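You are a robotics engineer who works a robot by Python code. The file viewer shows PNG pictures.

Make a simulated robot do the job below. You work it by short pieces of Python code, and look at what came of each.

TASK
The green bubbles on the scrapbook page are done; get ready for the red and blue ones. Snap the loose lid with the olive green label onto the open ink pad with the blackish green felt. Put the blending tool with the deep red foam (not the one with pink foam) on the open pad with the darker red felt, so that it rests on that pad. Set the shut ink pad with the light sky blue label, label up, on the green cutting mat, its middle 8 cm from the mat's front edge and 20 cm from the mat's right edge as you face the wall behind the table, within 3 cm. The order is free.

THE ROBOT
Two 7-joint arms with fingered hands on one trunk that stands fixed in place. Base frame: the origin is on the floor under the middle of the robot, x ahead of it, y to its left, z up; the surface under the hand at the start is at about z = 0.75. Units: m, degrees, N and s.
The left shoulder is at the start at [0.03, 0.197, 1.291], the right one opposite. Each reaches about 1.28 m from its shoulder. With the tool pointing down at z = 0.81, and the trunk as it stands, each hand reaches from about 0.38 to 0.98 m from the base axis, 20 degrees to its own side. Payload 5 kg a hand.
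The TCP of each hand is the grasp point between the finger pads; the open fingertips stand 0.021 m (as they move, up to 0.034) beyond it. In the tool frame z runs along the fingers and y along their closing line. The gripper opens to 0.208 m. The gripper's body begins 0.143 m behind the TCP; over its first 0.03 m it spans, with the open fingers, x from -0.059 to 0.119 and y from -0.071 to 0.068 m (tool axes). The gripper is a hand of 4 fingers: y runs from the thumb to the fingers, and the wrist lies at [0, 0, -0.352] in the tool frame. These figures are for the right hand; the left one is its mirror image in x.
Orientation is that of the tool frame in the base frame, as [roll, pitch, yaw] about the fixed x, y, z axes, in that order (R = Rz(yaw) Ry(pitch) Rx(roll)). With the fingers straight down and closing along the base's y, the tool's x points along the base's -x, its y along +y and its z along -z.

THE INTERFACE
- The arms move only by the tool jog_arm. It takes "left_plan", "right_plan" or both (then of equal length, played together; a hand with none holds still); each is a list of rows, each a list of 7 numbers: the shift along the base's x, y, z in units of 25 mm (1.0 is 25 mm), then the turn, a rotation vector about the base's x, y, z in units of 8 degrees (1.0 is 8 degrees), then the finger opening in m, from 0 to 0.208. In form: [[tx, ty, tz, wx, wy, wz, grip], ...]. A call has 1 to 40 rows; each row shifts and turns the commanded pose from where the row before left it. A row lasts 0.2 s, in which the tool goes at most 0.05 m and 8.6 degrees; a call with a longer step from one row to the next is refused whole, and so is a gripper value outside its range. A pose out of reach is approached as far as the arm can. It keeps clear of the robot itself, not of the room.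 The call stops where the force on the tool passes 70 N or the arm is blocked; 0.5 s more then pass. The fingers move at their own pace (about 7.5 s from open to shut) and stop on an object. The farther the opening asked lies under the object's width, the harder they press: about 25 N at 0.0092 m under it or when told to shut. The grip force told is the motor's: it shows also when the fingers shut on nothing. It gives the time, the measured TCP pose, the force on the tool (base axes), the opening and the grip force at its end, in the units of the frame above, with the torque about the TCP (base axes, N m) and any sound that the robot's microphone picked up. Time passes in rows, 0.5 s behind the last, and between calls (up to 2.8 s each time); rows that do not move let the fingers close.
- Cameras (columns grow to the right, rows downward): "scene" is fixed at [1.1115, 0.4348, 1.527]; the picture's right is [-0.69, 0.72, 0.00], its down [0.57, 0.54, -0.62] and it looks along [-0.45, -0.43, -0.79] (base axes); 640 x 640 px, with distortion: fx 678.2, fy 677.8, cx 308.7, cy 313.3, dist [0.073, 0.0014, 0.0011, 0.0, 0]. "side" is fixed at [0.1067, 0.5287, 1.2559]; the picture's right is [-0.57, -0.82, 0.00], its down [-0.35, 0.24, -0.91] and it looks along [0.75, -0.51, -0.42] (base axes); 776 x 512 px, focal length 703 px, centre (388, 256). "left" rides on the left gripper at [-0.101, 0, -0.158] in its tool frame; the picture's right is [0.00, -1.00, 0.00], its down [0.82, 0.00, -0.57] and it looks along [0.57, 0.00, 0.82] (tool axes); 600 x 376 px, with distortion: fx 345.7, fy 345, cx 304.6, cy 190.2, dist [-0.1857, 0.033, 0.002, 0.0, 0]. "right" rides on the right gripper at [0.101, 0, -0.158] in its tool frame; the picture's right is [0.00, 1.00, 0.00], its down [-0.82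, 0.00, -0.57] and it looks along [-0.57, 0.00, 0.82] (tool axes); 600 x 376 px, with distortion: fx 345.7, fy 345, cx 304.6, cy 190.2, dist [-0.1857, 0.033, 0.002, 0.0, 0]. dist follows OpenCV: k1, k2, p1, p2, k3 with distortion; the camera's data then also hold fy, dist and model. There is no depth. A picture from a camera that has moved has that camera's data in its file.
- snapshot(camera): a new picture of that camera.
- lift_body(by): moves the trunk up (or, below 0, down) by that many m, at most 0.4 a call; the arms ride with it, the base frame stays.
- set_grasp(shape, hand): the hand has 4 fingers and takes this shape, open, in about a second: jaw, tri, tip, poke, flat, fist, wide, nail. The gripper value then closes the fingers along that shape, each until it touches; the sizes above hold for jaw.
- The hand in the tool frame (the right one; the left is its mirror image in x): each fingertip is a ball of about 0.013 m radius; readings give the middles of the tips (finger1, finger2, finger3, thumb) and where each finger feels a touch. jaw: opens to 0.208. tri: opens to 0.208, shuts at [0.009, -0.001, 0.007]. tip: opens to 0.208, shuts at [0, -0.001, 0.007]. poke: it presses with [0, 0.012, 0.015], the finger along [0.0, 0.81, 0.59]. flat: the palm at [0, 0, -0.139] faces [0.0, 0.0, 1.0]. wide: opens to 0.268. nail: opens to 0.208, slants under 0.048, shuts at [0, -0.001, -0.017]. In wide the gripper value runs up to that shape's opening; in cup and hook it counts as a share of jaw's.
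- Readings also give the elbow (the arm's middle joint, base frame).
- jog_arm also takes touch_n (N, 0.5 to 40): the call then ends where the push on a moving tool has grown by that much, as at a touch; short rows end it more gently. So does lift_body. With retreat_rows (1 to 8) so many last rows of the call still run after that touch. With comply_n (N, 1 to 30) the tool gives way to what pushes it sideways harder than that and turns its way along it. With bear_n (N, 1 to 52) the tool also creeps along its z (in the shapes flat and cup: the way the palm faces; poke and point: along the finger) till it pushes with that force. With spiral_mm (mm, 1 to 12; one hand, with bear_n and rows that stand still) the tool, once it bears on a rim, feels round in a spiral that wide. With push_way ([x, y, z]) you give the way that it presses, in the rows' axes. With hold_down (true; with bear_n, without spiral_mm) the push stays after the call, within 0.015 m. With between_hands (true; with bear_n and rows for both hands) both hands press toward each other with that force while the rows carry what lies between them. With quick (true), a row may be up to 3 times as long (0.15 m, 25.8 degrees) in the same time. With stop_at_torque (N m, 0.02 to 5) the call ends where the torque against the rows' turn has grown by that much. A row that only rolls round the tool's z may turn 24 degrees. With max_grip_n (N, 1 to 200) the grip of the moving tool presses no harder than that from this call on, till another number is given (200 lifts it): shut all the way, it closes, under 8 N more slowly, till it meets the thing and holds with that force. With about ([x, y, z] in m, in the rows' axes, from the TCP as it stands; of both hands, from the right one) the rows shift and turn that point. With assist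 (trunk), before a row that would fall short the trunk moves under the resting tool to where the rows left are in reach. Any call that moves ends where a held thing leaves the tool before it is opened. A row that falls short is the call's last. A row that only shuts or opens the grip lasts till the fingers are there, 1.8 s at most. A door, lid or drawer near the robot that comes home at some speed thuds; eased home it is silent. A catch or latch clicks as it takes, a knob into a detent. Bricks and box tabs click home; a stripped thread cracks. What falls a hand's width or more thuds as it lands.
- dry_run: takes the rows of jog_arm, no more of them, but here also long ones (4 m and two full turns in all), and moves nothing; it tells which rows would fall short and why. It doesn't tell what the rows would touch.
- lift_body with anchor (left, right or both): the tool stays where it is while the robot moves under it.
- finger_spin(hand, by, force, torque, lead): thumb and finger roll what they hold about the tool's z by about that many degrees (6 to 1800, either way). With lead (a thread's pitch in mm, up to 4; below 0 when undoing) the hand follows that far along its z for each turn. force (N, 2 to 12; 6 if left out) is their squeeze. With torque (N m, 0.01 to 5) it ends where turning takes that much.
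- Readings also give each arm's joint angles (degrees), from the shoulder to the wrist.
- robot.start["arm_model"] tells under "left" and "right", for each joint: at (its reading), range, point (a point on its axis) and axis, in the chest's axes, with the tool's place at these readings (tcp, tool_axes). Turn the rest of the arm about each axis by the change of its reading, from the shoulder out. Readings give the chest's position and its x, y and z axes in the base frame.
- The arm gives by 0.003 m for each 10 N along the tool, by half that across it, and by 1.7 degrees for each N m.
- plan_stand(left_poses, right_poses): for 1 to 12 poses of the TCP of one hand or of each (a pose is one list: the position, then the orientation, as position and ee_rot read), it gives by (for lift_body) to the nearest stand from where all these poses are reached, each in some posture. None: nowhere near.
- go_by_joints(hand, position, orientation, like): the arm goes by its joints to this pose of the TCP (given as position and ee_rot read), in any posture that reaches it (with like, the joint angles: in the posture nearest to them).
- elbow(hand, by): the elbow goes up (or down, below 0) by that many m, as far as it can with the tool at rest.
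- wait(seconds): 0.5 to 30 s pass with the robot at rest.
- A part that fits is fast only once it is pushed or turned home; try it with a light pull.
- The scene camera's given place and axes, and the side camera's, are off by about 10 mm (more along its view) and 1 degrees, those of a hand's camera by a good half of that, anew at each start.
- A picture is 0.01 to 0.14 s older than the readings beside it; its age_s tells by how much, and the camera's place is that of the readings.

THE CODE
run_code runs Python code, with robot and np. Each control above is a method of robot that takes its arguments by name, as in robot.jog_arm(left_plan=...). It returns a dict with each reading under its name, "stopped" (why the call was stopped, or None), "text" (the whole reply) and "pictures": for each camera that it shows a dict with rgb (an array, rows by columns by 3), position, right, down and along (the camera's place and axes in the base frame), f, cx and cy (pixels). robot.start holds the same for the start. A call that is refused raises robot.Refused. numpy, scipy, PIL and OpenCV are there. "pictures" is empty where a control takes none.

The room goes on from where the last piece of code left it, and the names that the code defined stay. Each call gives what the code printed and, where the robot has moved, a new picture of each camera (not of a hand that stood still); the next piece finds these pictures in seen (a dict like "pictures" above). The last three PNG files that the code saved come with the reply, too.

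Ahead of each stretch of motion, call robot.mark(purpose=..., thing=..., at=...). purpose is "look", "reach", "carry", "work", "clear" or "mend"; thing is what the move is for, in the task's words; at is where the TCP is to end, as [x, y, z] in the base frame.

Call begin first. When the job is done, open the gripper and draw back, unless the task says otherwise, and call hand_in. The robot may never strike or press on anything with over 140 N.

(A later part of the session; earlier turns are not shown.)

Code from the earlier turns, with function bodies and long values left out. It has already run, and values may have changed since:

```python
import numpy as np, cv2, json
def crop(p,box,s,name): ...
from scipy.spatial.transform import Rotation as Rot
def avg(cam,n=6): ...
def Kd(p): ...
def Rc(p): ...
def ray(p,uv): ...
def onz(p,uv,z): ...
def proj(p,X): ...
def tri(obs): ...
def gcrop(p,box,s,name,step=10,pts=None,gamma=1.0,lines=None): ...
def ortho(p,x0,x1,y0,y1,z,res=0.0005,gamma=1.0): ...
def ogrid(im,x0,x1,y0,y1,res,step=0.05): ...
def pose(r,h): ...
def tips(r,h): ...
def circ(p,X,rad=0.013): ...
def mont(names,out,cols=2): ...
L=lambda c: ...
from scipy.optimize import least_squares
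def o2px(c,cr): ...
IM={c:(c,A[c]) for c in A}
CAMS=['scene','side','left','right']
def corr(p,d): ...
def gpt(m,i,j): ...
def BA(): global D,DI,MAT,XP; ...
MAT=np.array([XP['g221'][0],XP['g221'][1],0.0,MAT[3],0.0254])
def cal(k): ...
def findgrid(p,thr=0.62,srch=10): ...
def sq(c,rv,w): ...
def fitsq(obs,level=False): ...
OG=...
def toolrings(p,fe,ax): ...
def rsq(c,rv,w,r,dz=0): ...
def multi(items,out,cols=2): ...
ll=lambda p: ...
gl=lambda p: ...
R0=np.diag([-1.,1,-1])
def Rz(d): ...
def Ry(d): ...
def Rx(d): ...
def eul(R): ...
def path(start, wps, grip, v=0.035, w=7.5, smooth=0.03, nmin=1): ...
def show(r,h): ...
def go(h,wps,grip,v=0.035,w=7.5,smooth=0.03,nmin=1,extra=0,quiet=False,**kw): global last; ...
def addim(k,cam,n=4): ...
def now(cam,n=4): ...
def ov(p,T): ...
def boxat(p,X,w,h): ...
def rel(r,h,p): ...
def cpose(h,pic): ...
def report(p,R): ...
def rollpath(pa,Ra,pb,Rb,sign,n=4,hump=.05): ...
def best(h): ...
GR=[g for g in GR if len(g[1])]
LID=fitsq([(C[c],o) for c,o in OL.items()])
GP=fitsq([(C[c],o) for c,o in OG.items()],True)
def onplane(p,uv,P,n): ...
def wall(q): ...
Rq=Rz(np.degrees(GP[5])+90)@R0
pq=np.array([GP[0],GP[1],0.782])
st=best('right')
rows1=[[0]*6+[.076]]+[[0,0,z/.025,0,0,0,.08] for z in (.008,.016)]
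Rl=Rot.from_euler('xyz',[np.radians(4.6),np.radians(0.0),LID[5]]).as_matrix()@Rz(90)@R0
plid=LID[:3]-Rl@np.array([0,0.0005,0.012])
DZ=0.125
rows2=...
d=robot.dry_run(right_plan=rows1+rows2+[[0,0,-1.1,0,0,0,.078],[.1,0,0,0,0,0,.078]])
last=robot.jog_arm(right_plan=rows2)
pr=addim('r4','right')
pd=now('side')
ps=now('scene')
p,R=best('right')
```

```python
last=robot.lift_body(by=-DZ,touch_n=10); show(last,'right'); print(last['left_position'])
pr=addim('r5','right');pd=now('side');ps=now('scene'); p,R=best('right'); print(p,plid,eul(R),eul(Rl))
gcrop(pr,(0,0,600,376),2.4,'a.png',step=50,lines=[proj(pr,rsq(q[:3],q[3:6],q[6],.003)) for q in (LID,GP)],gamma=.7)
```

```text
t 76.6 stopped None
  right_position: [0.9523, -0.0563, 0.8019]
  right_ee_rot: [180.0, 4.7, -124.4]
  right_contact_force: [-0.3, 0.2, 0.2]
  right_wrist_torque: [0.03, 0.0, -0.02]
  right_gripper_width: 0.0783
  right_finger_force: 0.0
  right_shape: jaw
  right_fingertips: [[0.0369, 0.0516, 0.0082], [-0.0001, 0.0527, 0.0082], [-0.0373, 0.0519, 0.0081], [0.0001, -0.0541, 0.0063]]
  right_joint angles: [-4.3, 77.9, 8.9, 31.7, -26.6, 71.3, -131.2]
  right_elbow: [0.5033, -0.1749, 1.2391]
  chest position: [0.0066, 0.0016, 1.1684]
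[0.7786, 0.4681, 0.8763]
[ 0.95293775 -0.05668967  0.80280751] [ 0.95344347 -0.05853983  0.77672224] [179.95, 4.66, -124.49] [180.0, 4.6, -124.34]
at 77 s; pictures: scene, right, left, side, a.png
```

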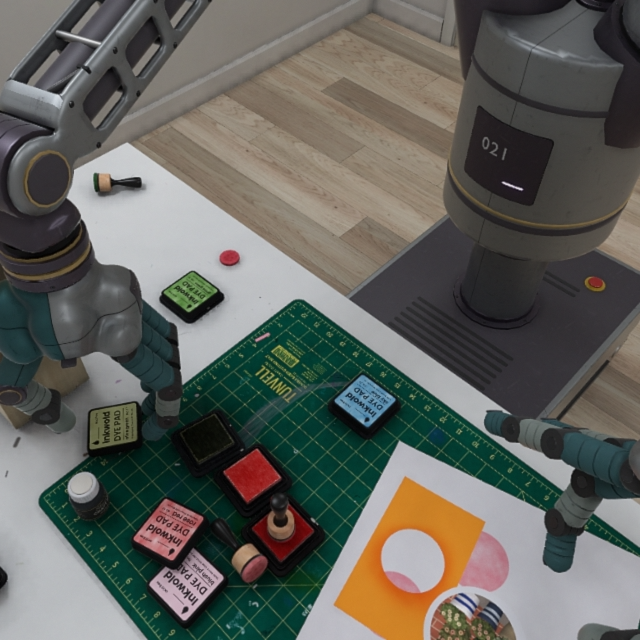

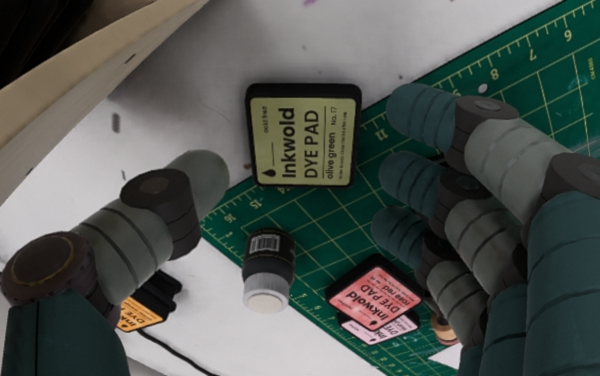

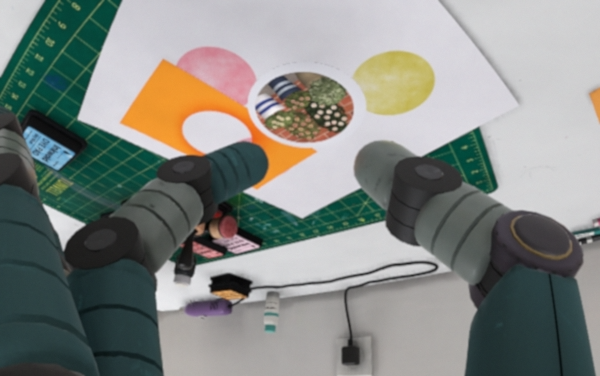

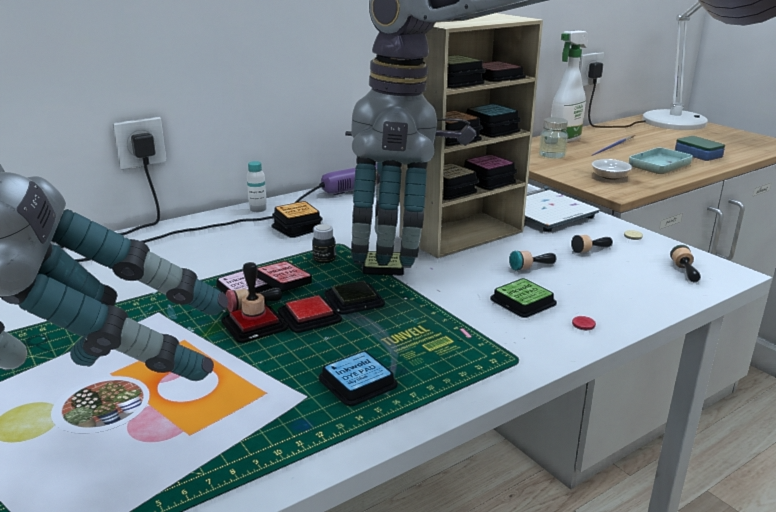

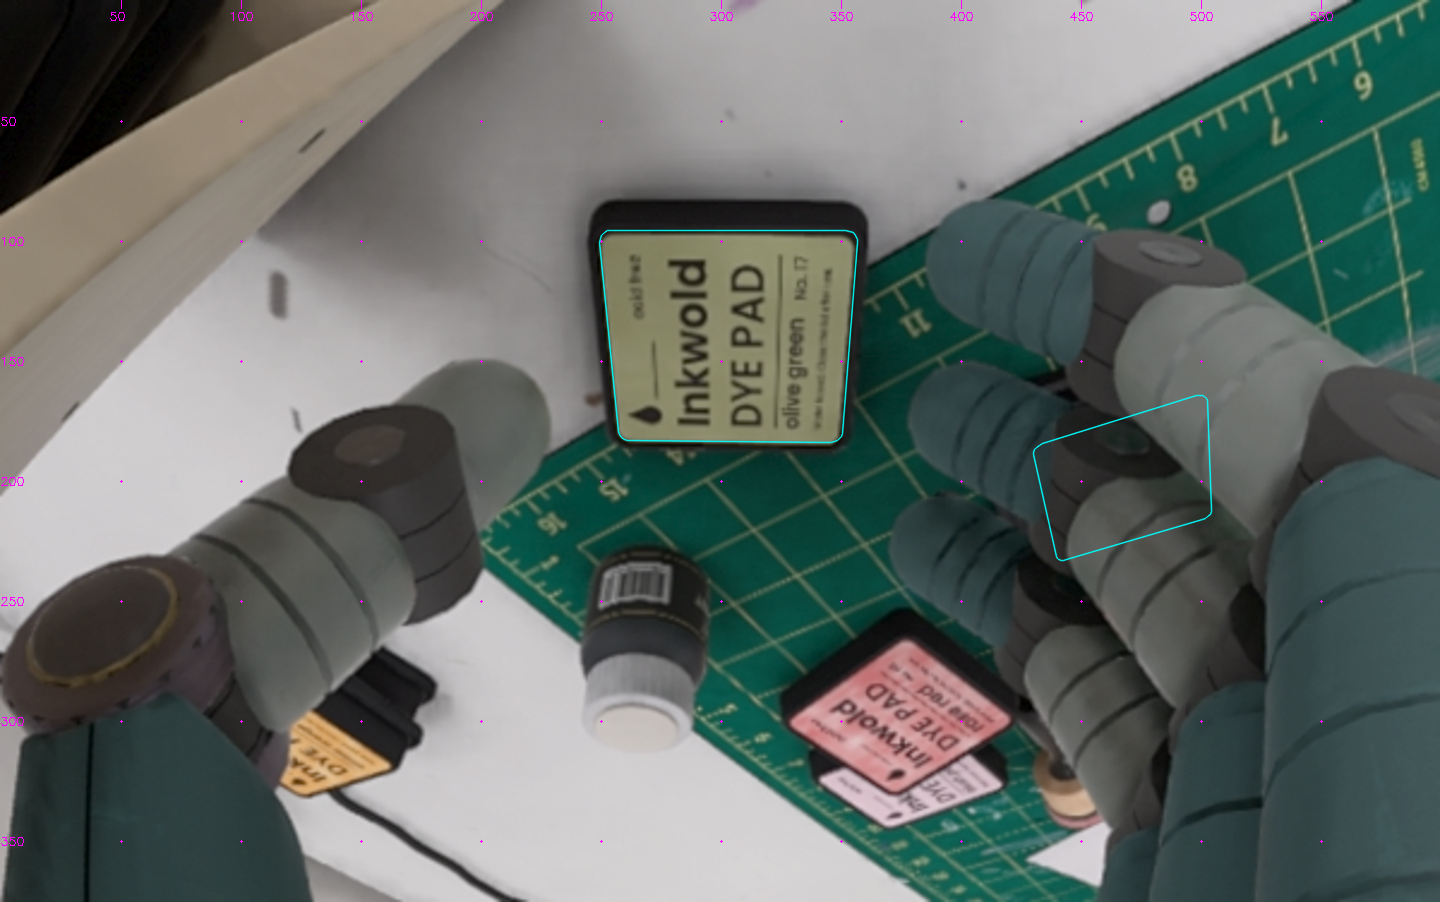

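```python
st=best('right')
for ro in (3.0,3.6,4.2):
  for pi in (0.5,1.0,1.5,2.0,2.5):
    Rt=Rot.from_euler('xyz',[np.radians(ro),np.radians(pi),LID[5]]).as_matrix()@Rz(90)@R0
    pt=LID[:3]-Rt@np.array([0,0.0,0.0105])
    print(ro,pi,robot.dry_run(right_plan=path(st,[(pt,Rt)],.078,v=.005,smooth=0))['text'].split('\n')[0][:130])
```

```text
3.0 0.5 every row is in reach
3.0 1.0 every row is in reach
3.0 1.5 every row is in reach
3.0 2.0 right hand would fall short: row 6 (row 6: the arm is stretched; short by 0.004 m and 0.0 degrees; no clear posture reaches the la
3.0 2.5 right hand would fall short: row 6 (row 6: the arm is stretched; short by 0.005 m and 0.0 degrees; no clear posture reaches the la
3.6 0.5 every row is in reach
3.6 1.0 every row is in reach
3.6 1.5 every row is in reach
3.6 2.0 every row is in reach
3.6 2.5 right hand would fall short: row 6 (row 6: the arm is stretched; short by 0.003 m and 0.0 degrees; no clear posture reaches the la
4.2 0.5 every row is in reach
4.2 1.0 every row is in reach
4.2 1.5 every row is in reach
4.2 2.0 every row is in reach
4.2 2.5 every row is in reach
at 77 s; pictures: scene, side
```

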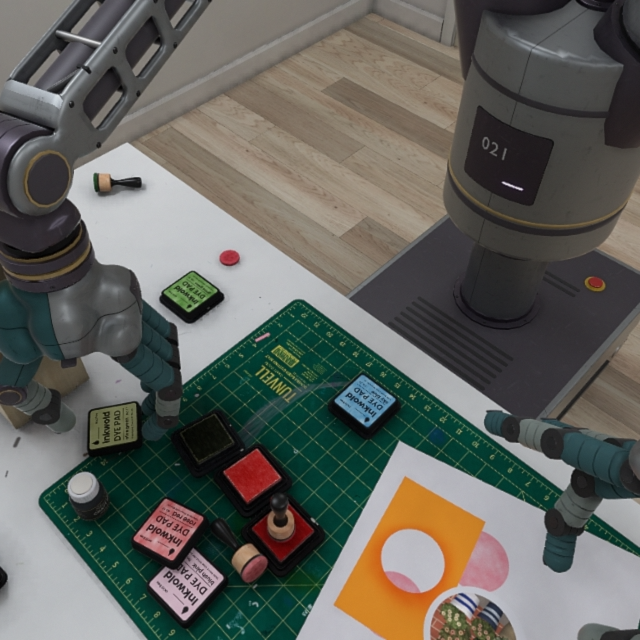

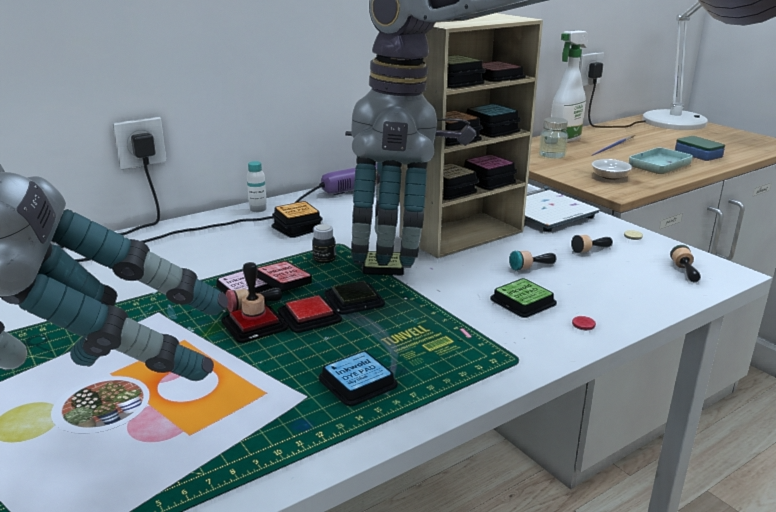

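```python
Rl=Rot.from_euler('xyz',[np.radians(3.3),np.radians(1.6),LID[5]]).as_matrix()@Rz(90)@R0
plid=LID[:3]+[.0003,.0005,0]-Rl@np.array([0,0.0,0.0105])
rows=path(st,[(plid+[0,0,.003],Rl)],0.076,v=.004,smooth=0)+[[0,0,-.001/.025,0,0,0,.074]]*7
last=robot.jog_arm(right_plan=rows,touch_n=4); show(last,'right'); p,R=best('right'); print(p,plid,eul(R),eul(Rl)); print('lid in tool',R.T@(LID[:3]-p))
pr=now('right');pd=now('side');ps=now('scene')
multi([(pr,(180,50,460,270),2.6,dict(step=20,gamma=.6)),(pd,boxat(pd,p,100,80),7,dict(gamma=.6)),(ps,boxat(ps,p,140,110),5,dict(gamma=.6))],'a.png')
```

```text
t 80.0 stopped stopped in row 14 (right hand): the force on the tool changed by as much as was asked; the commanded pose now lies on the row's line, as far along as the tool got
  right_position: [0.9547, -0.0572, 0.7756]
  right_ee_rot: [178.2, 3.2, -124.5]
  right_contact_force: [0.4, 0.1, 0.3]
  right_wrist_torque: [-0.06, -0.06, -0.02]
  right_gripper_width: 0.075
  right_finger_force: 0.0
  right_shape: jaw
  right_fingertips: [[0.0363, 0.0499, 0.0079], [-0.0002, 0.0496, 0.0084], [-0.0371, 0.0496, 0.0081], [0.0001, -0.0528, 0.0048]]
  right_touch: [-, -, -, [0.0092, -0.0591, 0.0231]]
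  right_joint angles: [-5.2, 88.8, 8.7, 11.7, -25.2, 81.3, -136.1]
  right_elbow: [0.5076, -0.1389, 1.1527]
  right joints allow a turn about the tool's z of: [310.0, -30.0]
  chest position: [0.0054, 0.0007, 1.1646]
  stopped in row 14 (right hand): the force on the tool changed by as much as was asked; the commanded pose now lies on the row's line, as far along as the tool got
[ 0.9547505  -0.05656989  0.77584494] [ 0.9537742  -0.05762731  0.7752394 ] [178.23, 3.33, -124.56] [178.4, 3.3, -124.43]
lid in tool [0.00204446 0.00012237 0.01099293]
at 80 s; pictures: scene, right, side, a.png
```

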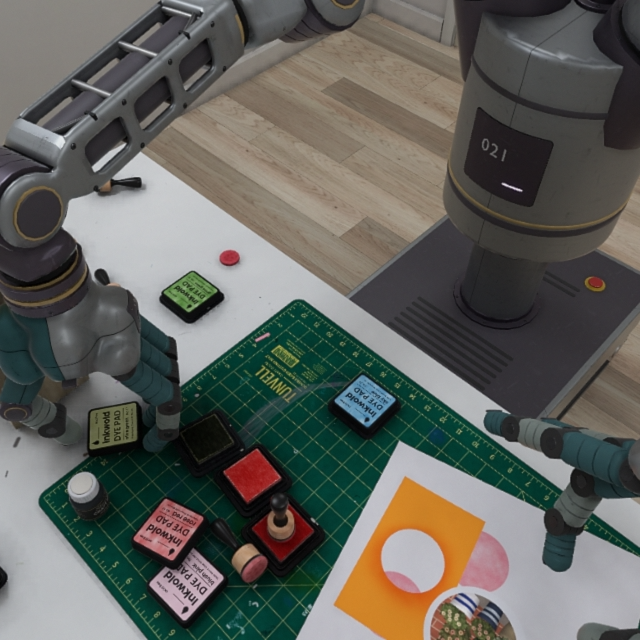

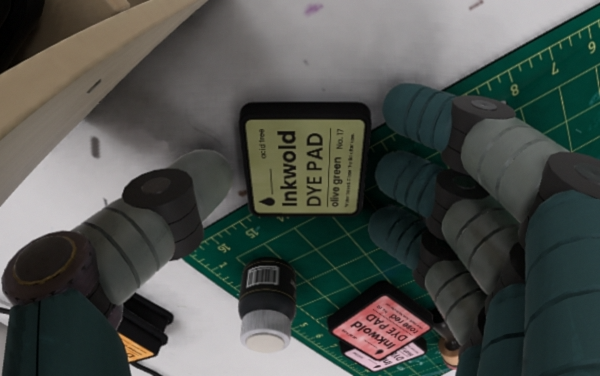

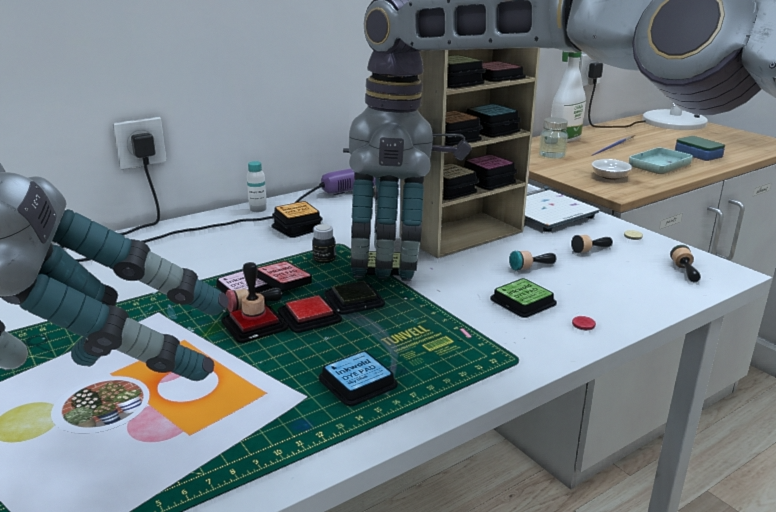

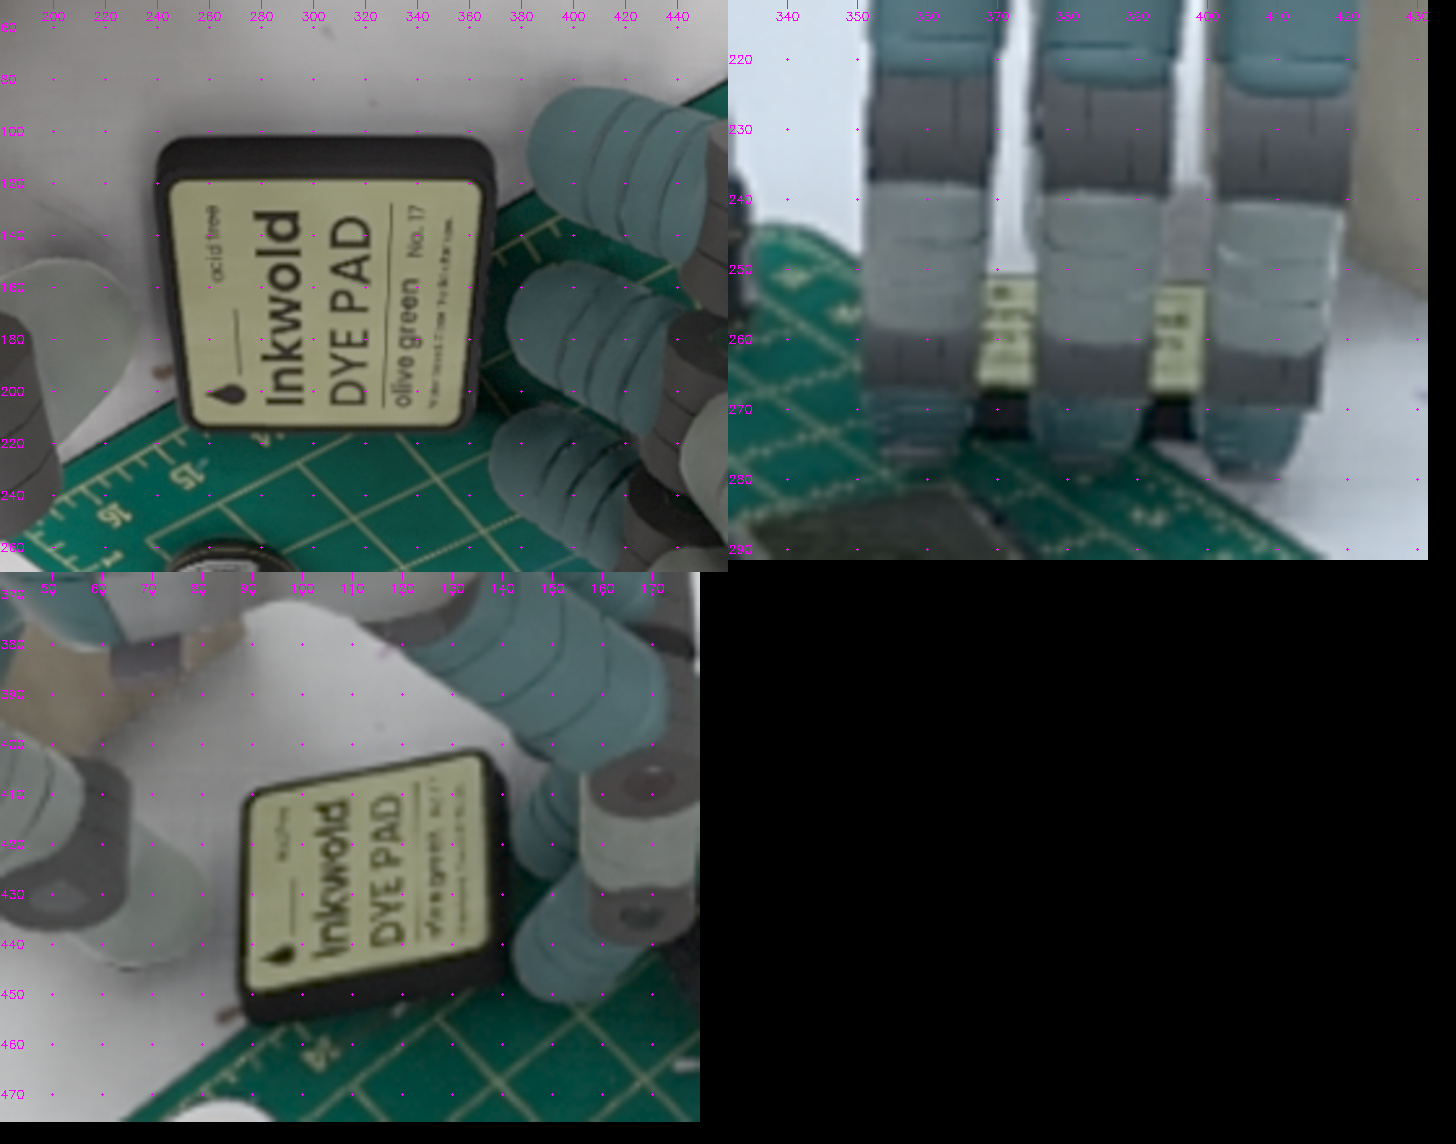

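```python
d=R[:,0]*0.0012/.025
last=robot.jog_arm(right_plan=[[d[0],d[1],-.0006/.025,0,0,0,.07]]+[[0]*6+[.053]]*3,max_grip_n=6); show(last,'right')
if last['stopped']:
    last=robot.jog_arm(right_plan=[[0]*6+[.053]]*3,max_grip_n=6); show(last,'right')
p,R=best('right'); print(p,eul(R))
pr=now('right');pd=now('side');ps=now('scene')
multi([(pr,(180,50,460,270),2.6,dict(step=20,gamma=.6)),(ps,boxat(ps,p,140,110),5,dict(gamma=.6))],'a.png')
```

```text
t 81.5 stopped None
  right_position: [0.9537, -0.0563, 0.7748]
  right_ee_rot: [178.0, 3.4, -124.5]
  right_contact_force: [1.7, 0.5, 2.7]
  right_mean force: [0.38, -0.25, 2.46]
  right_wrist_torque: [0.04, 0.0, -0.01]
  right_gripper_width: 0.0618
  right_finger_force: 6.0
  right_shape: jaw
  right_fingertips: [[0.0374, 0.0427, 0.0075], [0.0004, 0.0443, 0.0085], [-0.0373, 0.0431, 0.0083], [0.0006, -0.0452, 0.005]]
  right_touch: [[0.03, 0.0337, 0.0112], [0.0034, 0.038, 0.017], [-0.0314, 0.0339, 0.0136], [0.0022, -0.0355, 0.0138]]
  right_joint angles: [-4.7, 86.4, 8.8, 16.8, -25.5, 78.9, -135.0]
  right_elbow: [0.5064, -0.1493, 1.1703]
  right joints allow a turn about the tool's z of: [310.0, -40.0]
  chest position: [0.0061, 0.0024, 1.1646]
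[ 0.95238295 -0.05632165  0.77488685] [178.02, 3.41, -124.58]
at 82 s; pictures: scene, right, side, a.png
```

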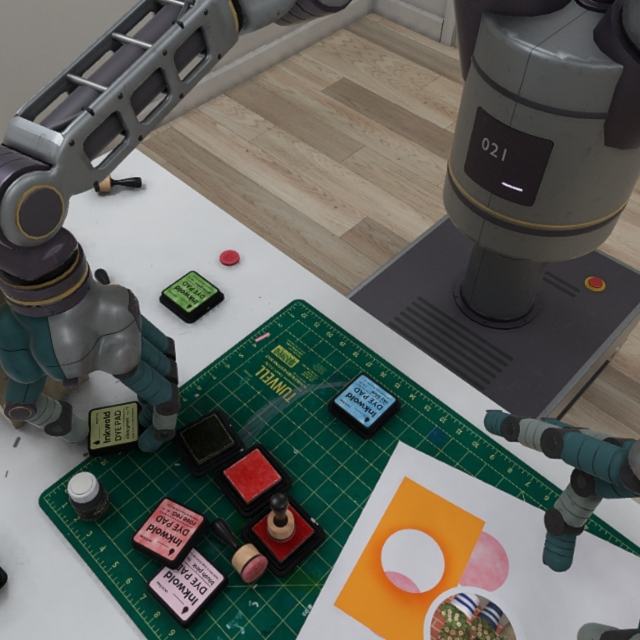

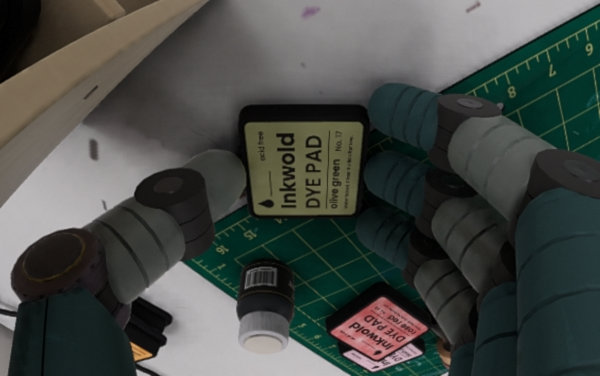

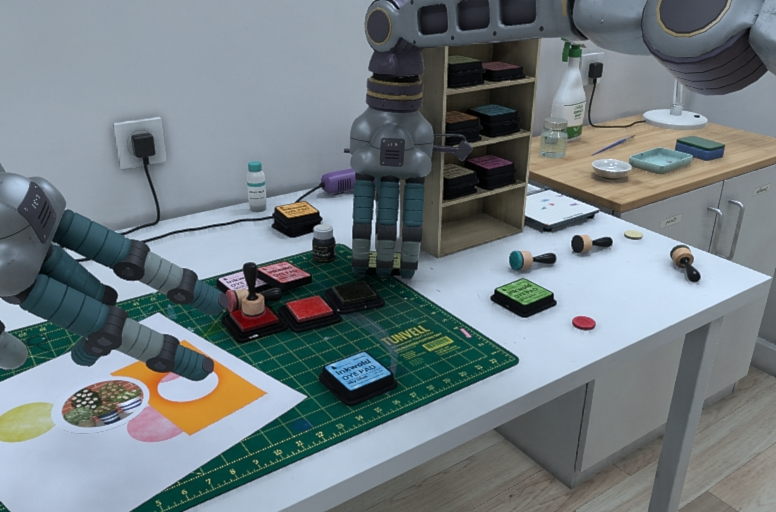

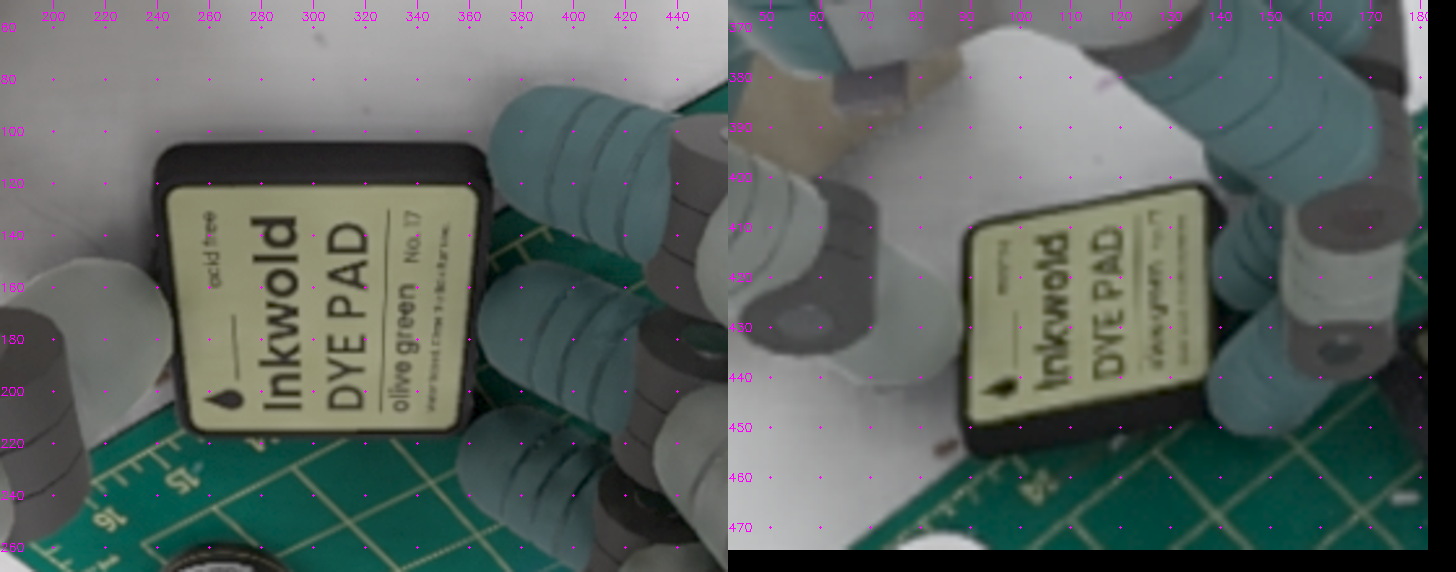

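```python
robot.mark(purpose='carry',thing='loose lid with the olive green label',at=pq.round(3).tolist())
last=robot.jog_arm(right_plan=[[x/.025,0,z/.025,0,0,0,.053] for x,z in ((0,.002),(0,.003),(-.001,.004),(-.002,.003))]); show(last,'right')
p,R=best('right'); print(p,eul(R))
pr=addim('r6','right');pd=now('side');ps=now('scene')
multi([(pr,(180,50,460,270),2.6,dict(step=20,gamma=.6)),(ps,boxat(ps,p,140,110),5,dict(gamma=.6))],'a.png')
```

```text
t 83.7 stopped None
  right_position: [0.9473, -0.06, 0.7877]
  right_ee_rot: [178.2, 3.3, -124.4]
  right_contact_force: [1.2, 0.5, 0.8]
  right_wrist_torque: [-0.03, 0.02, 0.01]
  right_gripper_width: 0.0607
  right_finger_force: 6.1
  right_shape: jaw
  right_fingertips: [[0.0371, 0.0424, 0.0083], [0.0004, 0.0443, 0.0085], [-0.0375, 0.0425, 0.0082], [0.0, -0.0453, 0.0063]]
  right_touch: [[0.0302, 0.0343, 0.012], [0.0002, 0.033, 0.012], [-0.0315, 0.0334, 0.0125], [-0.0004, -0.033, 0.0112]]
  right_joint angles: [-4.4, 81.6, 8.6, 25.4, -25.6, 75.5, -133.1]
  right_elbow: [0.508, -0.1631, 1.2067]
  right joints allow a turn about the tool's z of: [310.0, -40.0]
  chest position: [0.0061, 0.0023, 1.1646]
[ 0.94743921 -0.05962738  0.78757394] [178.17, 3.36, -124.55]
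at 84 s; pictures: scene, right, side, a.png
```

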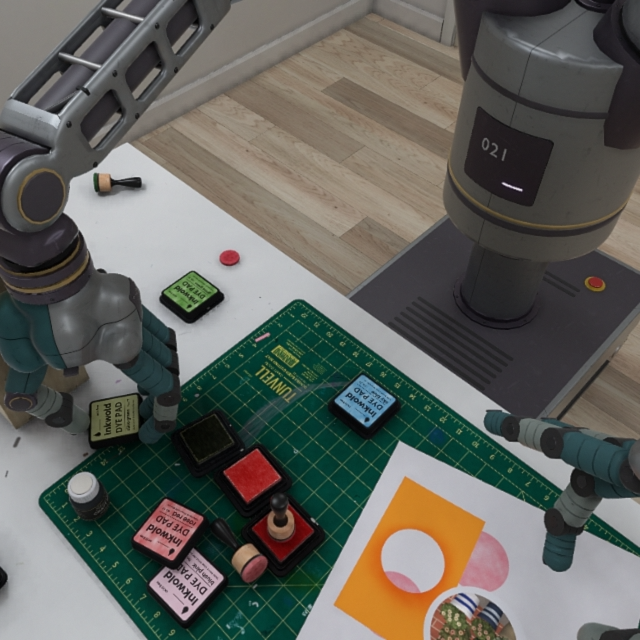

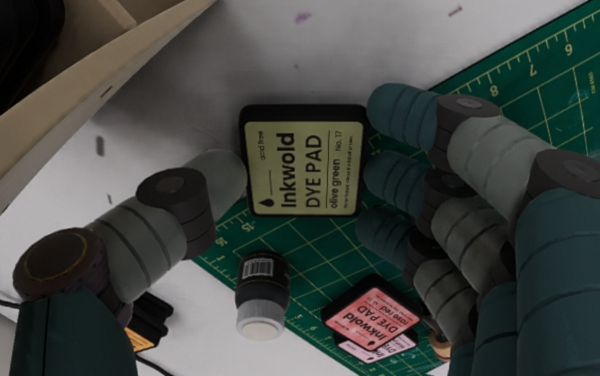

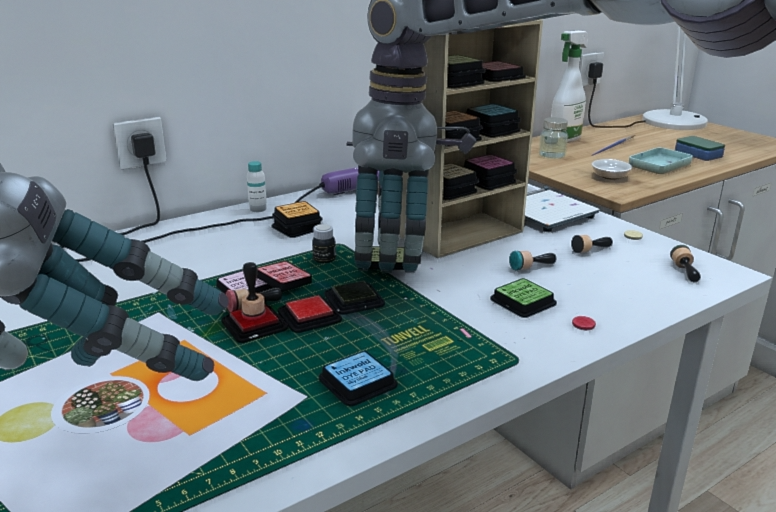

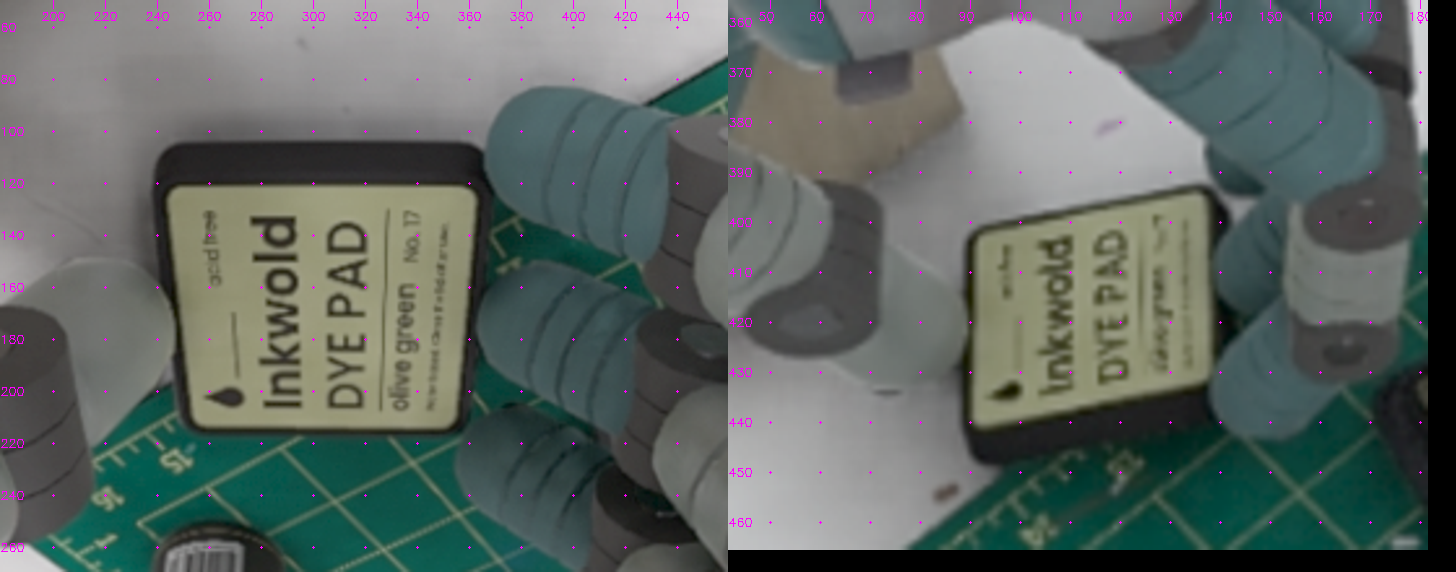

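```python
from scipy.ndimage import map_coordinates, gaussian_filter1d
def edges(p,x,rng=.002,frac=.8,n=17,ridge=False):
    G=p['rgb'].astype(float); G=(G[...,0]+G[...,1])/2; c=sq(x[:3],x[3:6],x[6]); out=[]
    for k in range(4):
        a,b=c[k],c[(k+1)%4]; nn=(a+b)/2-x[:3]; nn/=np.linalg.norm(nn)
        for t in np.linspace(.5-frac/2,.5+frac/2,n):
            s=np.linspace(-rng,rng,81); uv=proj(p,a+(b-a)*t+np.outer(s,nn))
            v=map_coordinates(G,[uv[:,1],uv[:,0]],order=3); gd=v-v.min() if ridge else -gaussian_filter1d(v,3,order=1)
            i=gd.argmax()
            if 4<i<76: out.append((k,uv[i]))
    return out
def fitedges(ps,x0,w=None,level=False,its=2,**kw):
    x=np.array(x0,float)
    for it in range(its):
        E=[(p,edges(p,x,**kw)) for p in ps]
        E=[(p,np.array([k for k,_ in e]),np.array([ray(p,uv) for _,uv in e])) for p,e in E]
        def f(x):
            c=sq(x[:3],x[3:6],x[6]); r=[]
            for p,ks,rs in E:
                N=np.cross(c-p['position'],np.roll(c,-1,0)-p['position']); N/=np.linalg.norm(N,axis=1)[:,None]
                r+=list((N[ks]*rs).sum(1)*p['f'])
            if w: r.append((x[6]-w)*1e5)
            if level: r+=list(x[3:5]*1e4)
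            return np.array(r)
        s=least_squares(f,x,loss='soft_l1',f_scale=.3,x_scale=.01); x=s.x
    print('c',x[:3].round(4),'rpy',np.degrees(x[3:6]).round(2),'w',x[6].round(4),'med',np.median(abs(s.fun)).round(2),len(s.fun)); return x
def locate(p):
    ij,uv=findgrid(p); X=gpt(MAT,ij[:,0],ij[:,1])
    s=least_squares(lambda d:np.r_[((proj(corr(p,d),X)-uv)/.2).ravel(),d/np.array([.001]*3+[.003]*3)],np.zeros(6),loss='soft_l1',x_scale=.001)
    print('grid',len(ij),(s.x*1000).round(1)); return corr(p,s.x)
for k in ('r4','r5'): GR.append((k,*findgrid(cal(k))))
BA(); C={c:cal(c) for c in CAMS}
LID=fitedges([C['scene'],C['side'],cal('r4'),cal('r5')],LID)
LIDh=fitedges([cal('r4'),cal('r5')],LID)
GP=fitsq([(C[c],o) for c,o in OG.items()],True)
GPe=fitedges([C['scene'],C['side'],cal('r2'),cal('r3')],GP,level=True,ridge=True)
pr=cal('r6'); ps=now('scene'); pc,Rc_=cpose('right',IM['r6'][1])
x0=LID.copy(); x0[:3]=pc+Rc_@[0.0005,0,.0105]
L1=fitedges([pr],x0,w=LIDh[6]); L2=fitedges([pr,ps],x0,w=LIDh[6])
for L in (L1,L2): print(Rc_.T@(L[:3]-pc),eul(Rc_.T@Rot.from_euler('xyz',L[3:6]).as_matrix()))
lid_t=Rc_.T@(L2[:3]-pc); lidR=Rc_.T@Rot.from_euler('xyz',L2[3:6]).as_matrix()
Rq=Rz(np.degrees((GP[5]+GPe[5])/2))@lidR.T; ctr=(GP[:3]+GPe[:3])/2
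pq=np.array([ctr[0],ctr[1],MAT[3]+.0175])-Rq@lid_t; print('pq',pq,eul(Rq))
assert np.linalg.norm(pq-[.884,.043,.781])<.004 and abs(Rq[2,2])>.999
st=best('right')
rows=path(st,[(st[0]+[-.006,.008,.018],st[1]),(pq+[0,0,.028],Rq),(pq+[0,0,.016],Rq)],.053,v=.012,w=3,smooth=.012)
d=robot.dry_run(right_plan=rows); print(d['text']); assert 'every row is in reach' in d['text']
robot.mark(purpose='carry',thing='loose lid with the olive green label',at=pq.round(3).tolist())
last=robot.jog_arm(right_plan=rows); show(last,'right')
def measure():
    global pr,ps,pd,Lx
    raw=avg('right',4); pr=locate(corr(raw,D['right'])); ps=now('scene');pd=now('side'); pc,R_=cpose('right',raw)
    x0=np.r_[pc+R_@lid_t,Rot.from_matrix(R_@lidR).as_euler('xyz'),LIDh[6]]; print('pred',x0[:3].round(4),np.degrees(x0[3:6]).round(2))
    fitedges([pr],x0,w=LIDh[6]); Lx=fitedges([pr,ps],x0,w=LIDh[6])
    ln=lambda q:[proj(q,rsq(np.r_[ctr[:2],MAT[3]],GP[3:6],.073,.007))]
    multi([(pr,(200,40,420,250),3.3,dict(step=20,gamma=.5,lines=ln(pr))),(ps,boxat(ps,ctr,100,100),7,dict(gamma=.5)),(pd,boxat(pd,ctr,100,80),7,dict(gamma=.5))],'a.png')
measure()
```

```text
scene [ 5.4 -7.   4.3] [ 1.53 -0.11 -0.22]
side [ 3.9  1.4 -1. ] [-0.23  0.35 -0.09]
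left [-3.6  2.7  7.2] [ 0.09  0.45 -0.11]
right [ 2.1 -2.4 12.4] [ 0.17 -0.59 -0.15]
mat [ 6.5961e-01 -1.7150e-02 -5.8000e-04  7.5321e-01  2.5390e-02] rms [0.51, 0.56, 0.44, 0.26]
sd [0.0005 0.0006 0.0015 0.0007 0.    ]
c [ 0.9538 -0.0576  0.765 ] rpy [  2.49   1.51 -34.49] w 0.0583 med 0.16 272
c [ 0.9534 -0.058   0.766 ] rpy [  2.66   1.44 -34.56] w 0.058 med 0.09 136
c [0.8837 0.0427 0.7683] rpy [ -0.    0.  -11.9] w 0.0495 rms 0.16
c [0.884  0.043  0.7687] rpy [  0.    -0.   -12.08] w 0.0493 med 0.14 254
c [ 0.9474 -0.0596  0.7779] rpy [  2.27   2.69 -34.22] w 0.058 med 0.07 69
c [ 0.9477 -0.0591  0.7769] rpy [  2.69   2.18 -34.43] w 0.058 med 0.15 137
[ 0.00076588 -0.00035782  0.00959758] [178.83, -0.86, -90.31]
[ 0.00020385 -0.00027478  0.01057365] [179.26, -0.34, -90.13]
pq [0.88355958 0.04297248 0.78128421] [-179.66, 0.74, -102.13]
every row is in reach
right fingertips at the last pose, as now bent (base frame): [[0.834, 0.016, 0.787], [0.84, 0.053, 0.788], [0.85, 0.089, 0.788], [0.927, 0.034, 0.79]]
t 87.8 stopped None
  right_position: [0.8826, 0.0448, 0.7952]
  right_ee_rot: [-179.7, 0.8, -101.8]
  right_contact_force: [-0.1, 0.2, -0.6]
  right_wrist_torque: [0.01, 0.03, 0.04]
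  right_gripper_width: 0.0599
  right_finger_force: 5.4
  right_shape: jaw
  right_fingertips: [[0.0371, 0.0424, 0.0083], [0.0004, 0.0443, 0.0085], [-0.0375, 0.0425, 0.0082], [0.0, -0.0453, 0.0063]]
  right_touch: [[0.0297, 0.0337, 0.012], [-0.0003, 0.0325, 0.0122], [-0.031, 0.0334, 0.0138], [0.0002, -0.0335, 0.0113]]
  right_joint angles: [-10.7, 73.5, 9.5, 47.6, -30.7, 66.6, -140.2]
  right_elbow: [0.4938, -0.1424, 1.2884]
  right joints allow a turn about the tool's z of: [340.0, -40.0]
  chest position: [0.0061, 0.0027, 1.1646]
grid 25 [ 0.1  0.2  0.8  2.5  1.6 -0.3]
pred [0.883  0.0442 0.7852] [  0.15   0.06 -12.11]
c [0.8828 0.044  0.7852] rpy [ -0.68   0.15 -12.16] w 0.058 med 0.08 69
c [0.8828 0.0442 0.7848] rpy [ -0.55   0.18 -12.14] w 0.058 med 0.11 137
at 88 s; pictures: scene, right, side, a.png
```

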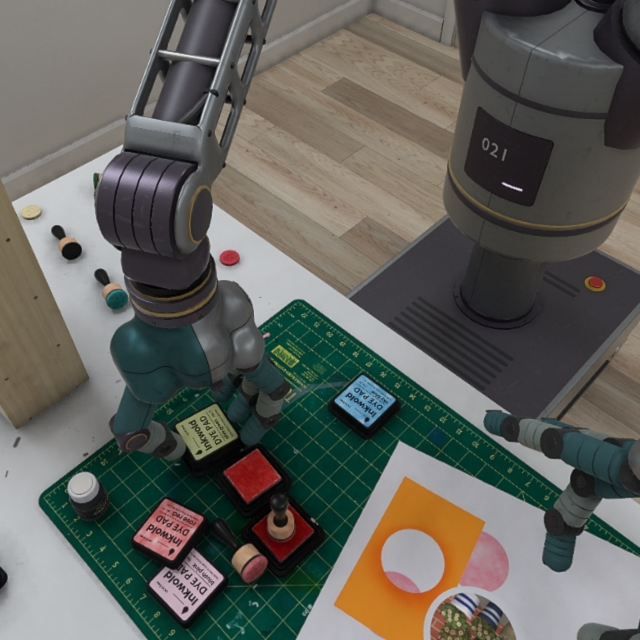

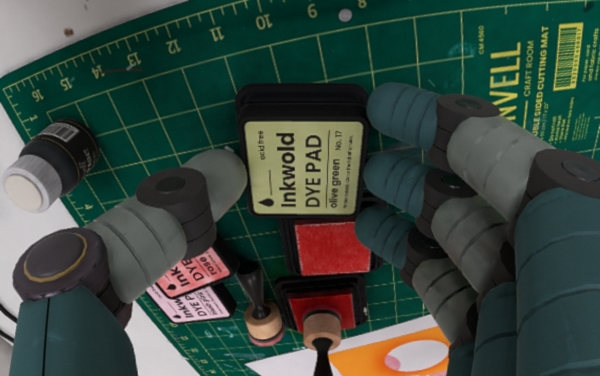

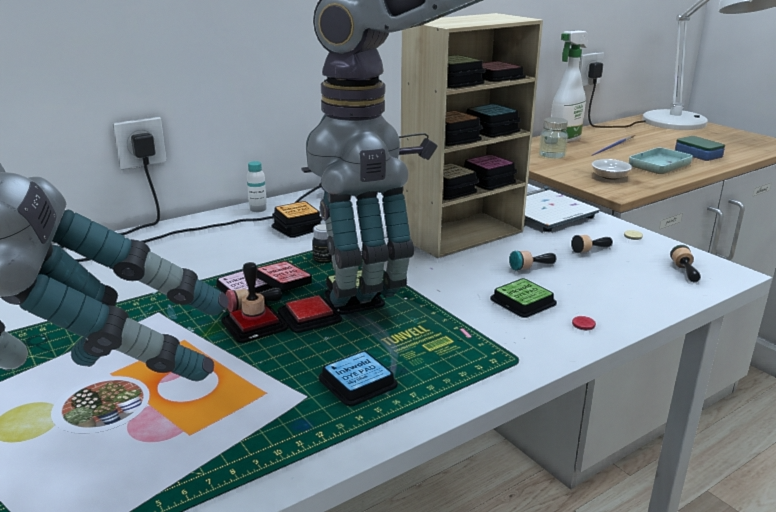

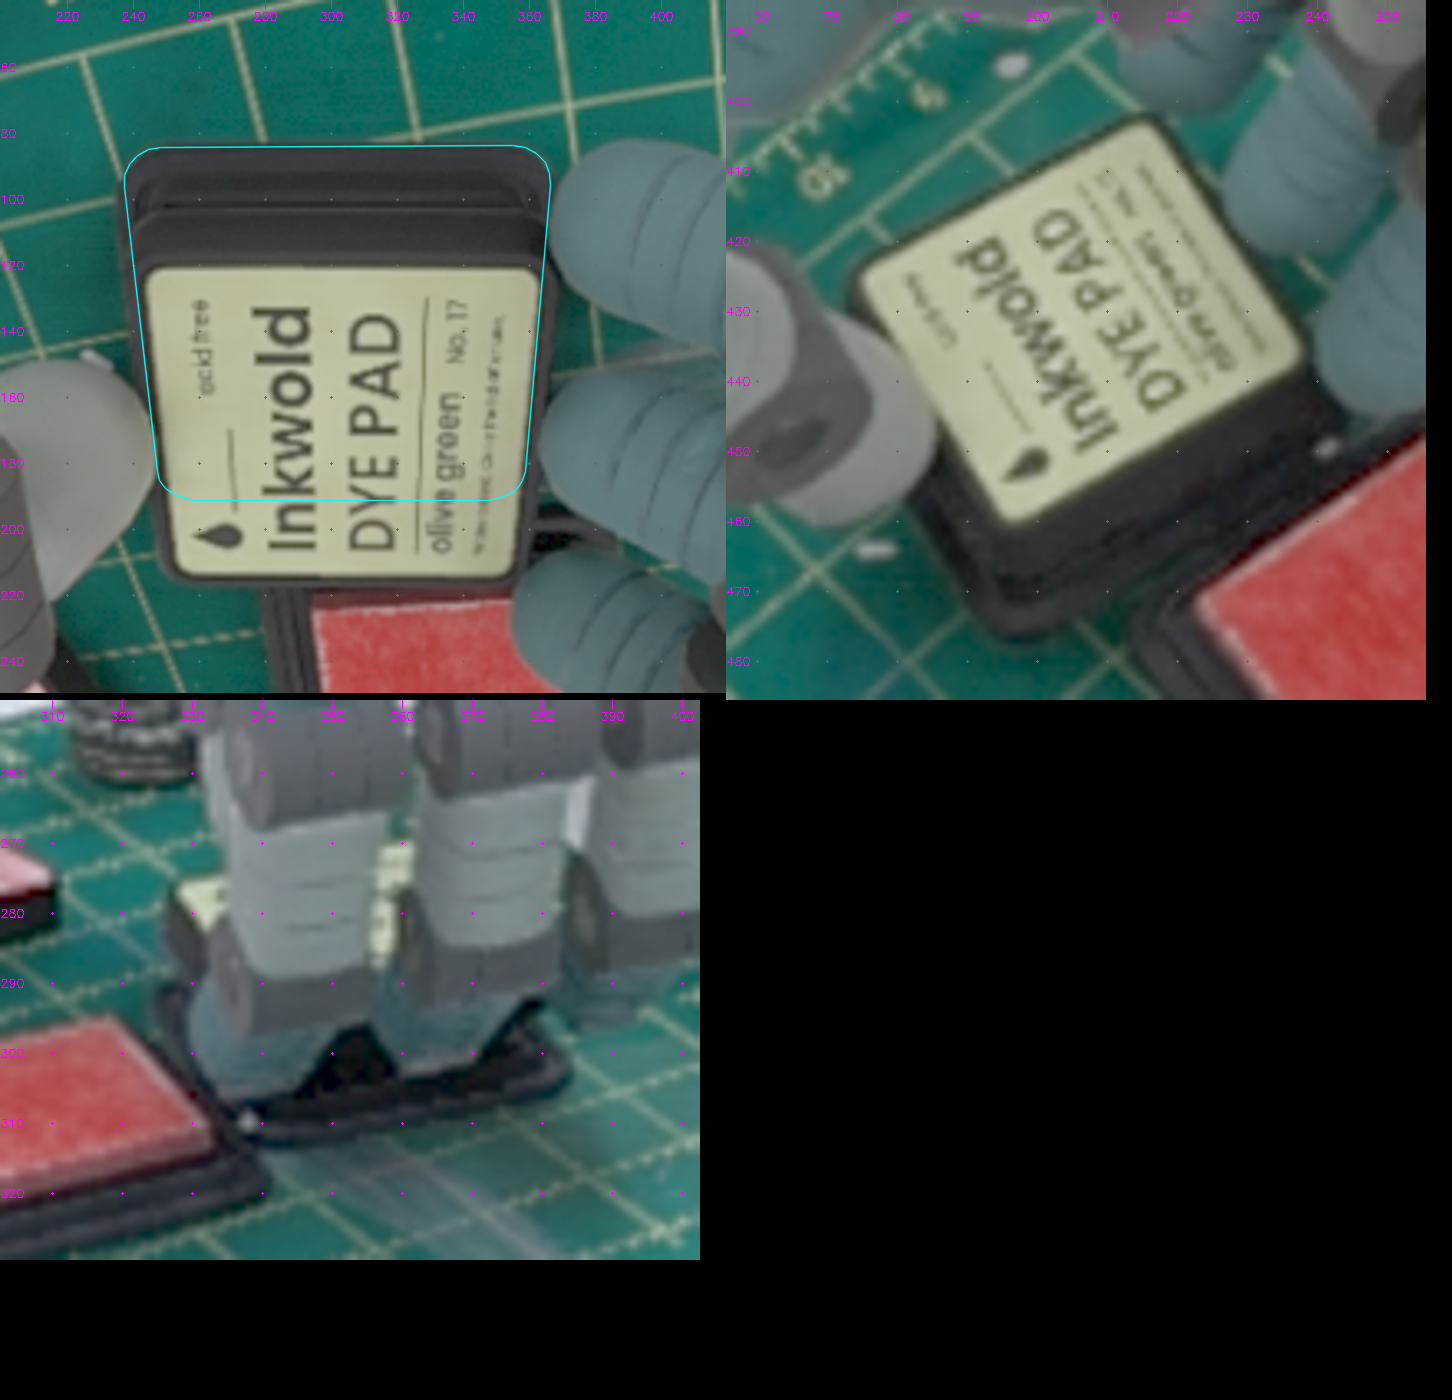

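```python
e=np.r_[ctr[:2]-Lx[:2],-.0075]/.025/3
last=robot.jog_arm(right_plan=[[*map(float,e),0.3/8/3,0,0,.053]]*3,touch_n=3); show(last,'right'); measure(); print(ctr)
```

```text
t 88.7 stopped None
  right_position: [0.8846, 0.0448, 0.7876]
  right_ee_rot: [-179.6, 0.8, -101.8]
  right_contact_force: [-0.2, 0.0, -1.0]
  right_wrist_torque: [0.05, 0.02, 0.01]
  right_gripper_width: 0.0599
  right_finger_force: 5.8
  right_shape: jaw
  right_fingertips: [[0.0371, 0.0424, 0.0083], [0.0004, 0.0443, 0.0085], [-0.0375, 0.0425, 0.0082], [0.0, -0.0453, 0.0063]]
  right_touch: [[0.0299, 0.0335, 0.0125], [0.0, 0.0325, 0.0115], [-0.0309, 0.0331, 0.014], [-0.0005, -0.0329, 0.0105]]
  right_joint angles: [-10.5, 74.1, 9.4, 47.2, -30.8, 66.2, -140.3]
  right_elbow: [0.4925, -0.1366, 1.2845]
  right joints allow a turn about the tool's z of: [340.0, -30.0]
  chest position: [0.0061, 0.0027, 1.1646]
grid 24 [ 0.1  0.7  1.3  1.6  0.  -0.9]
pred [0.8841 0.0421 0.7778] [  0.1    0.12 -12.09]
c [0.8843 0.0426 0.7778] rpy [ -0.69   0.12 -12.18] w 0.058 med 0.07 69
c [0.8844 0.0428 0.7774] rpy [ -0.55   0.16 -12.17] w 0.058 med 0.11 137
[0.88387502 0.04283659 0.76849892]
at 89 s; pictures: scene, right, side, a.png
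```

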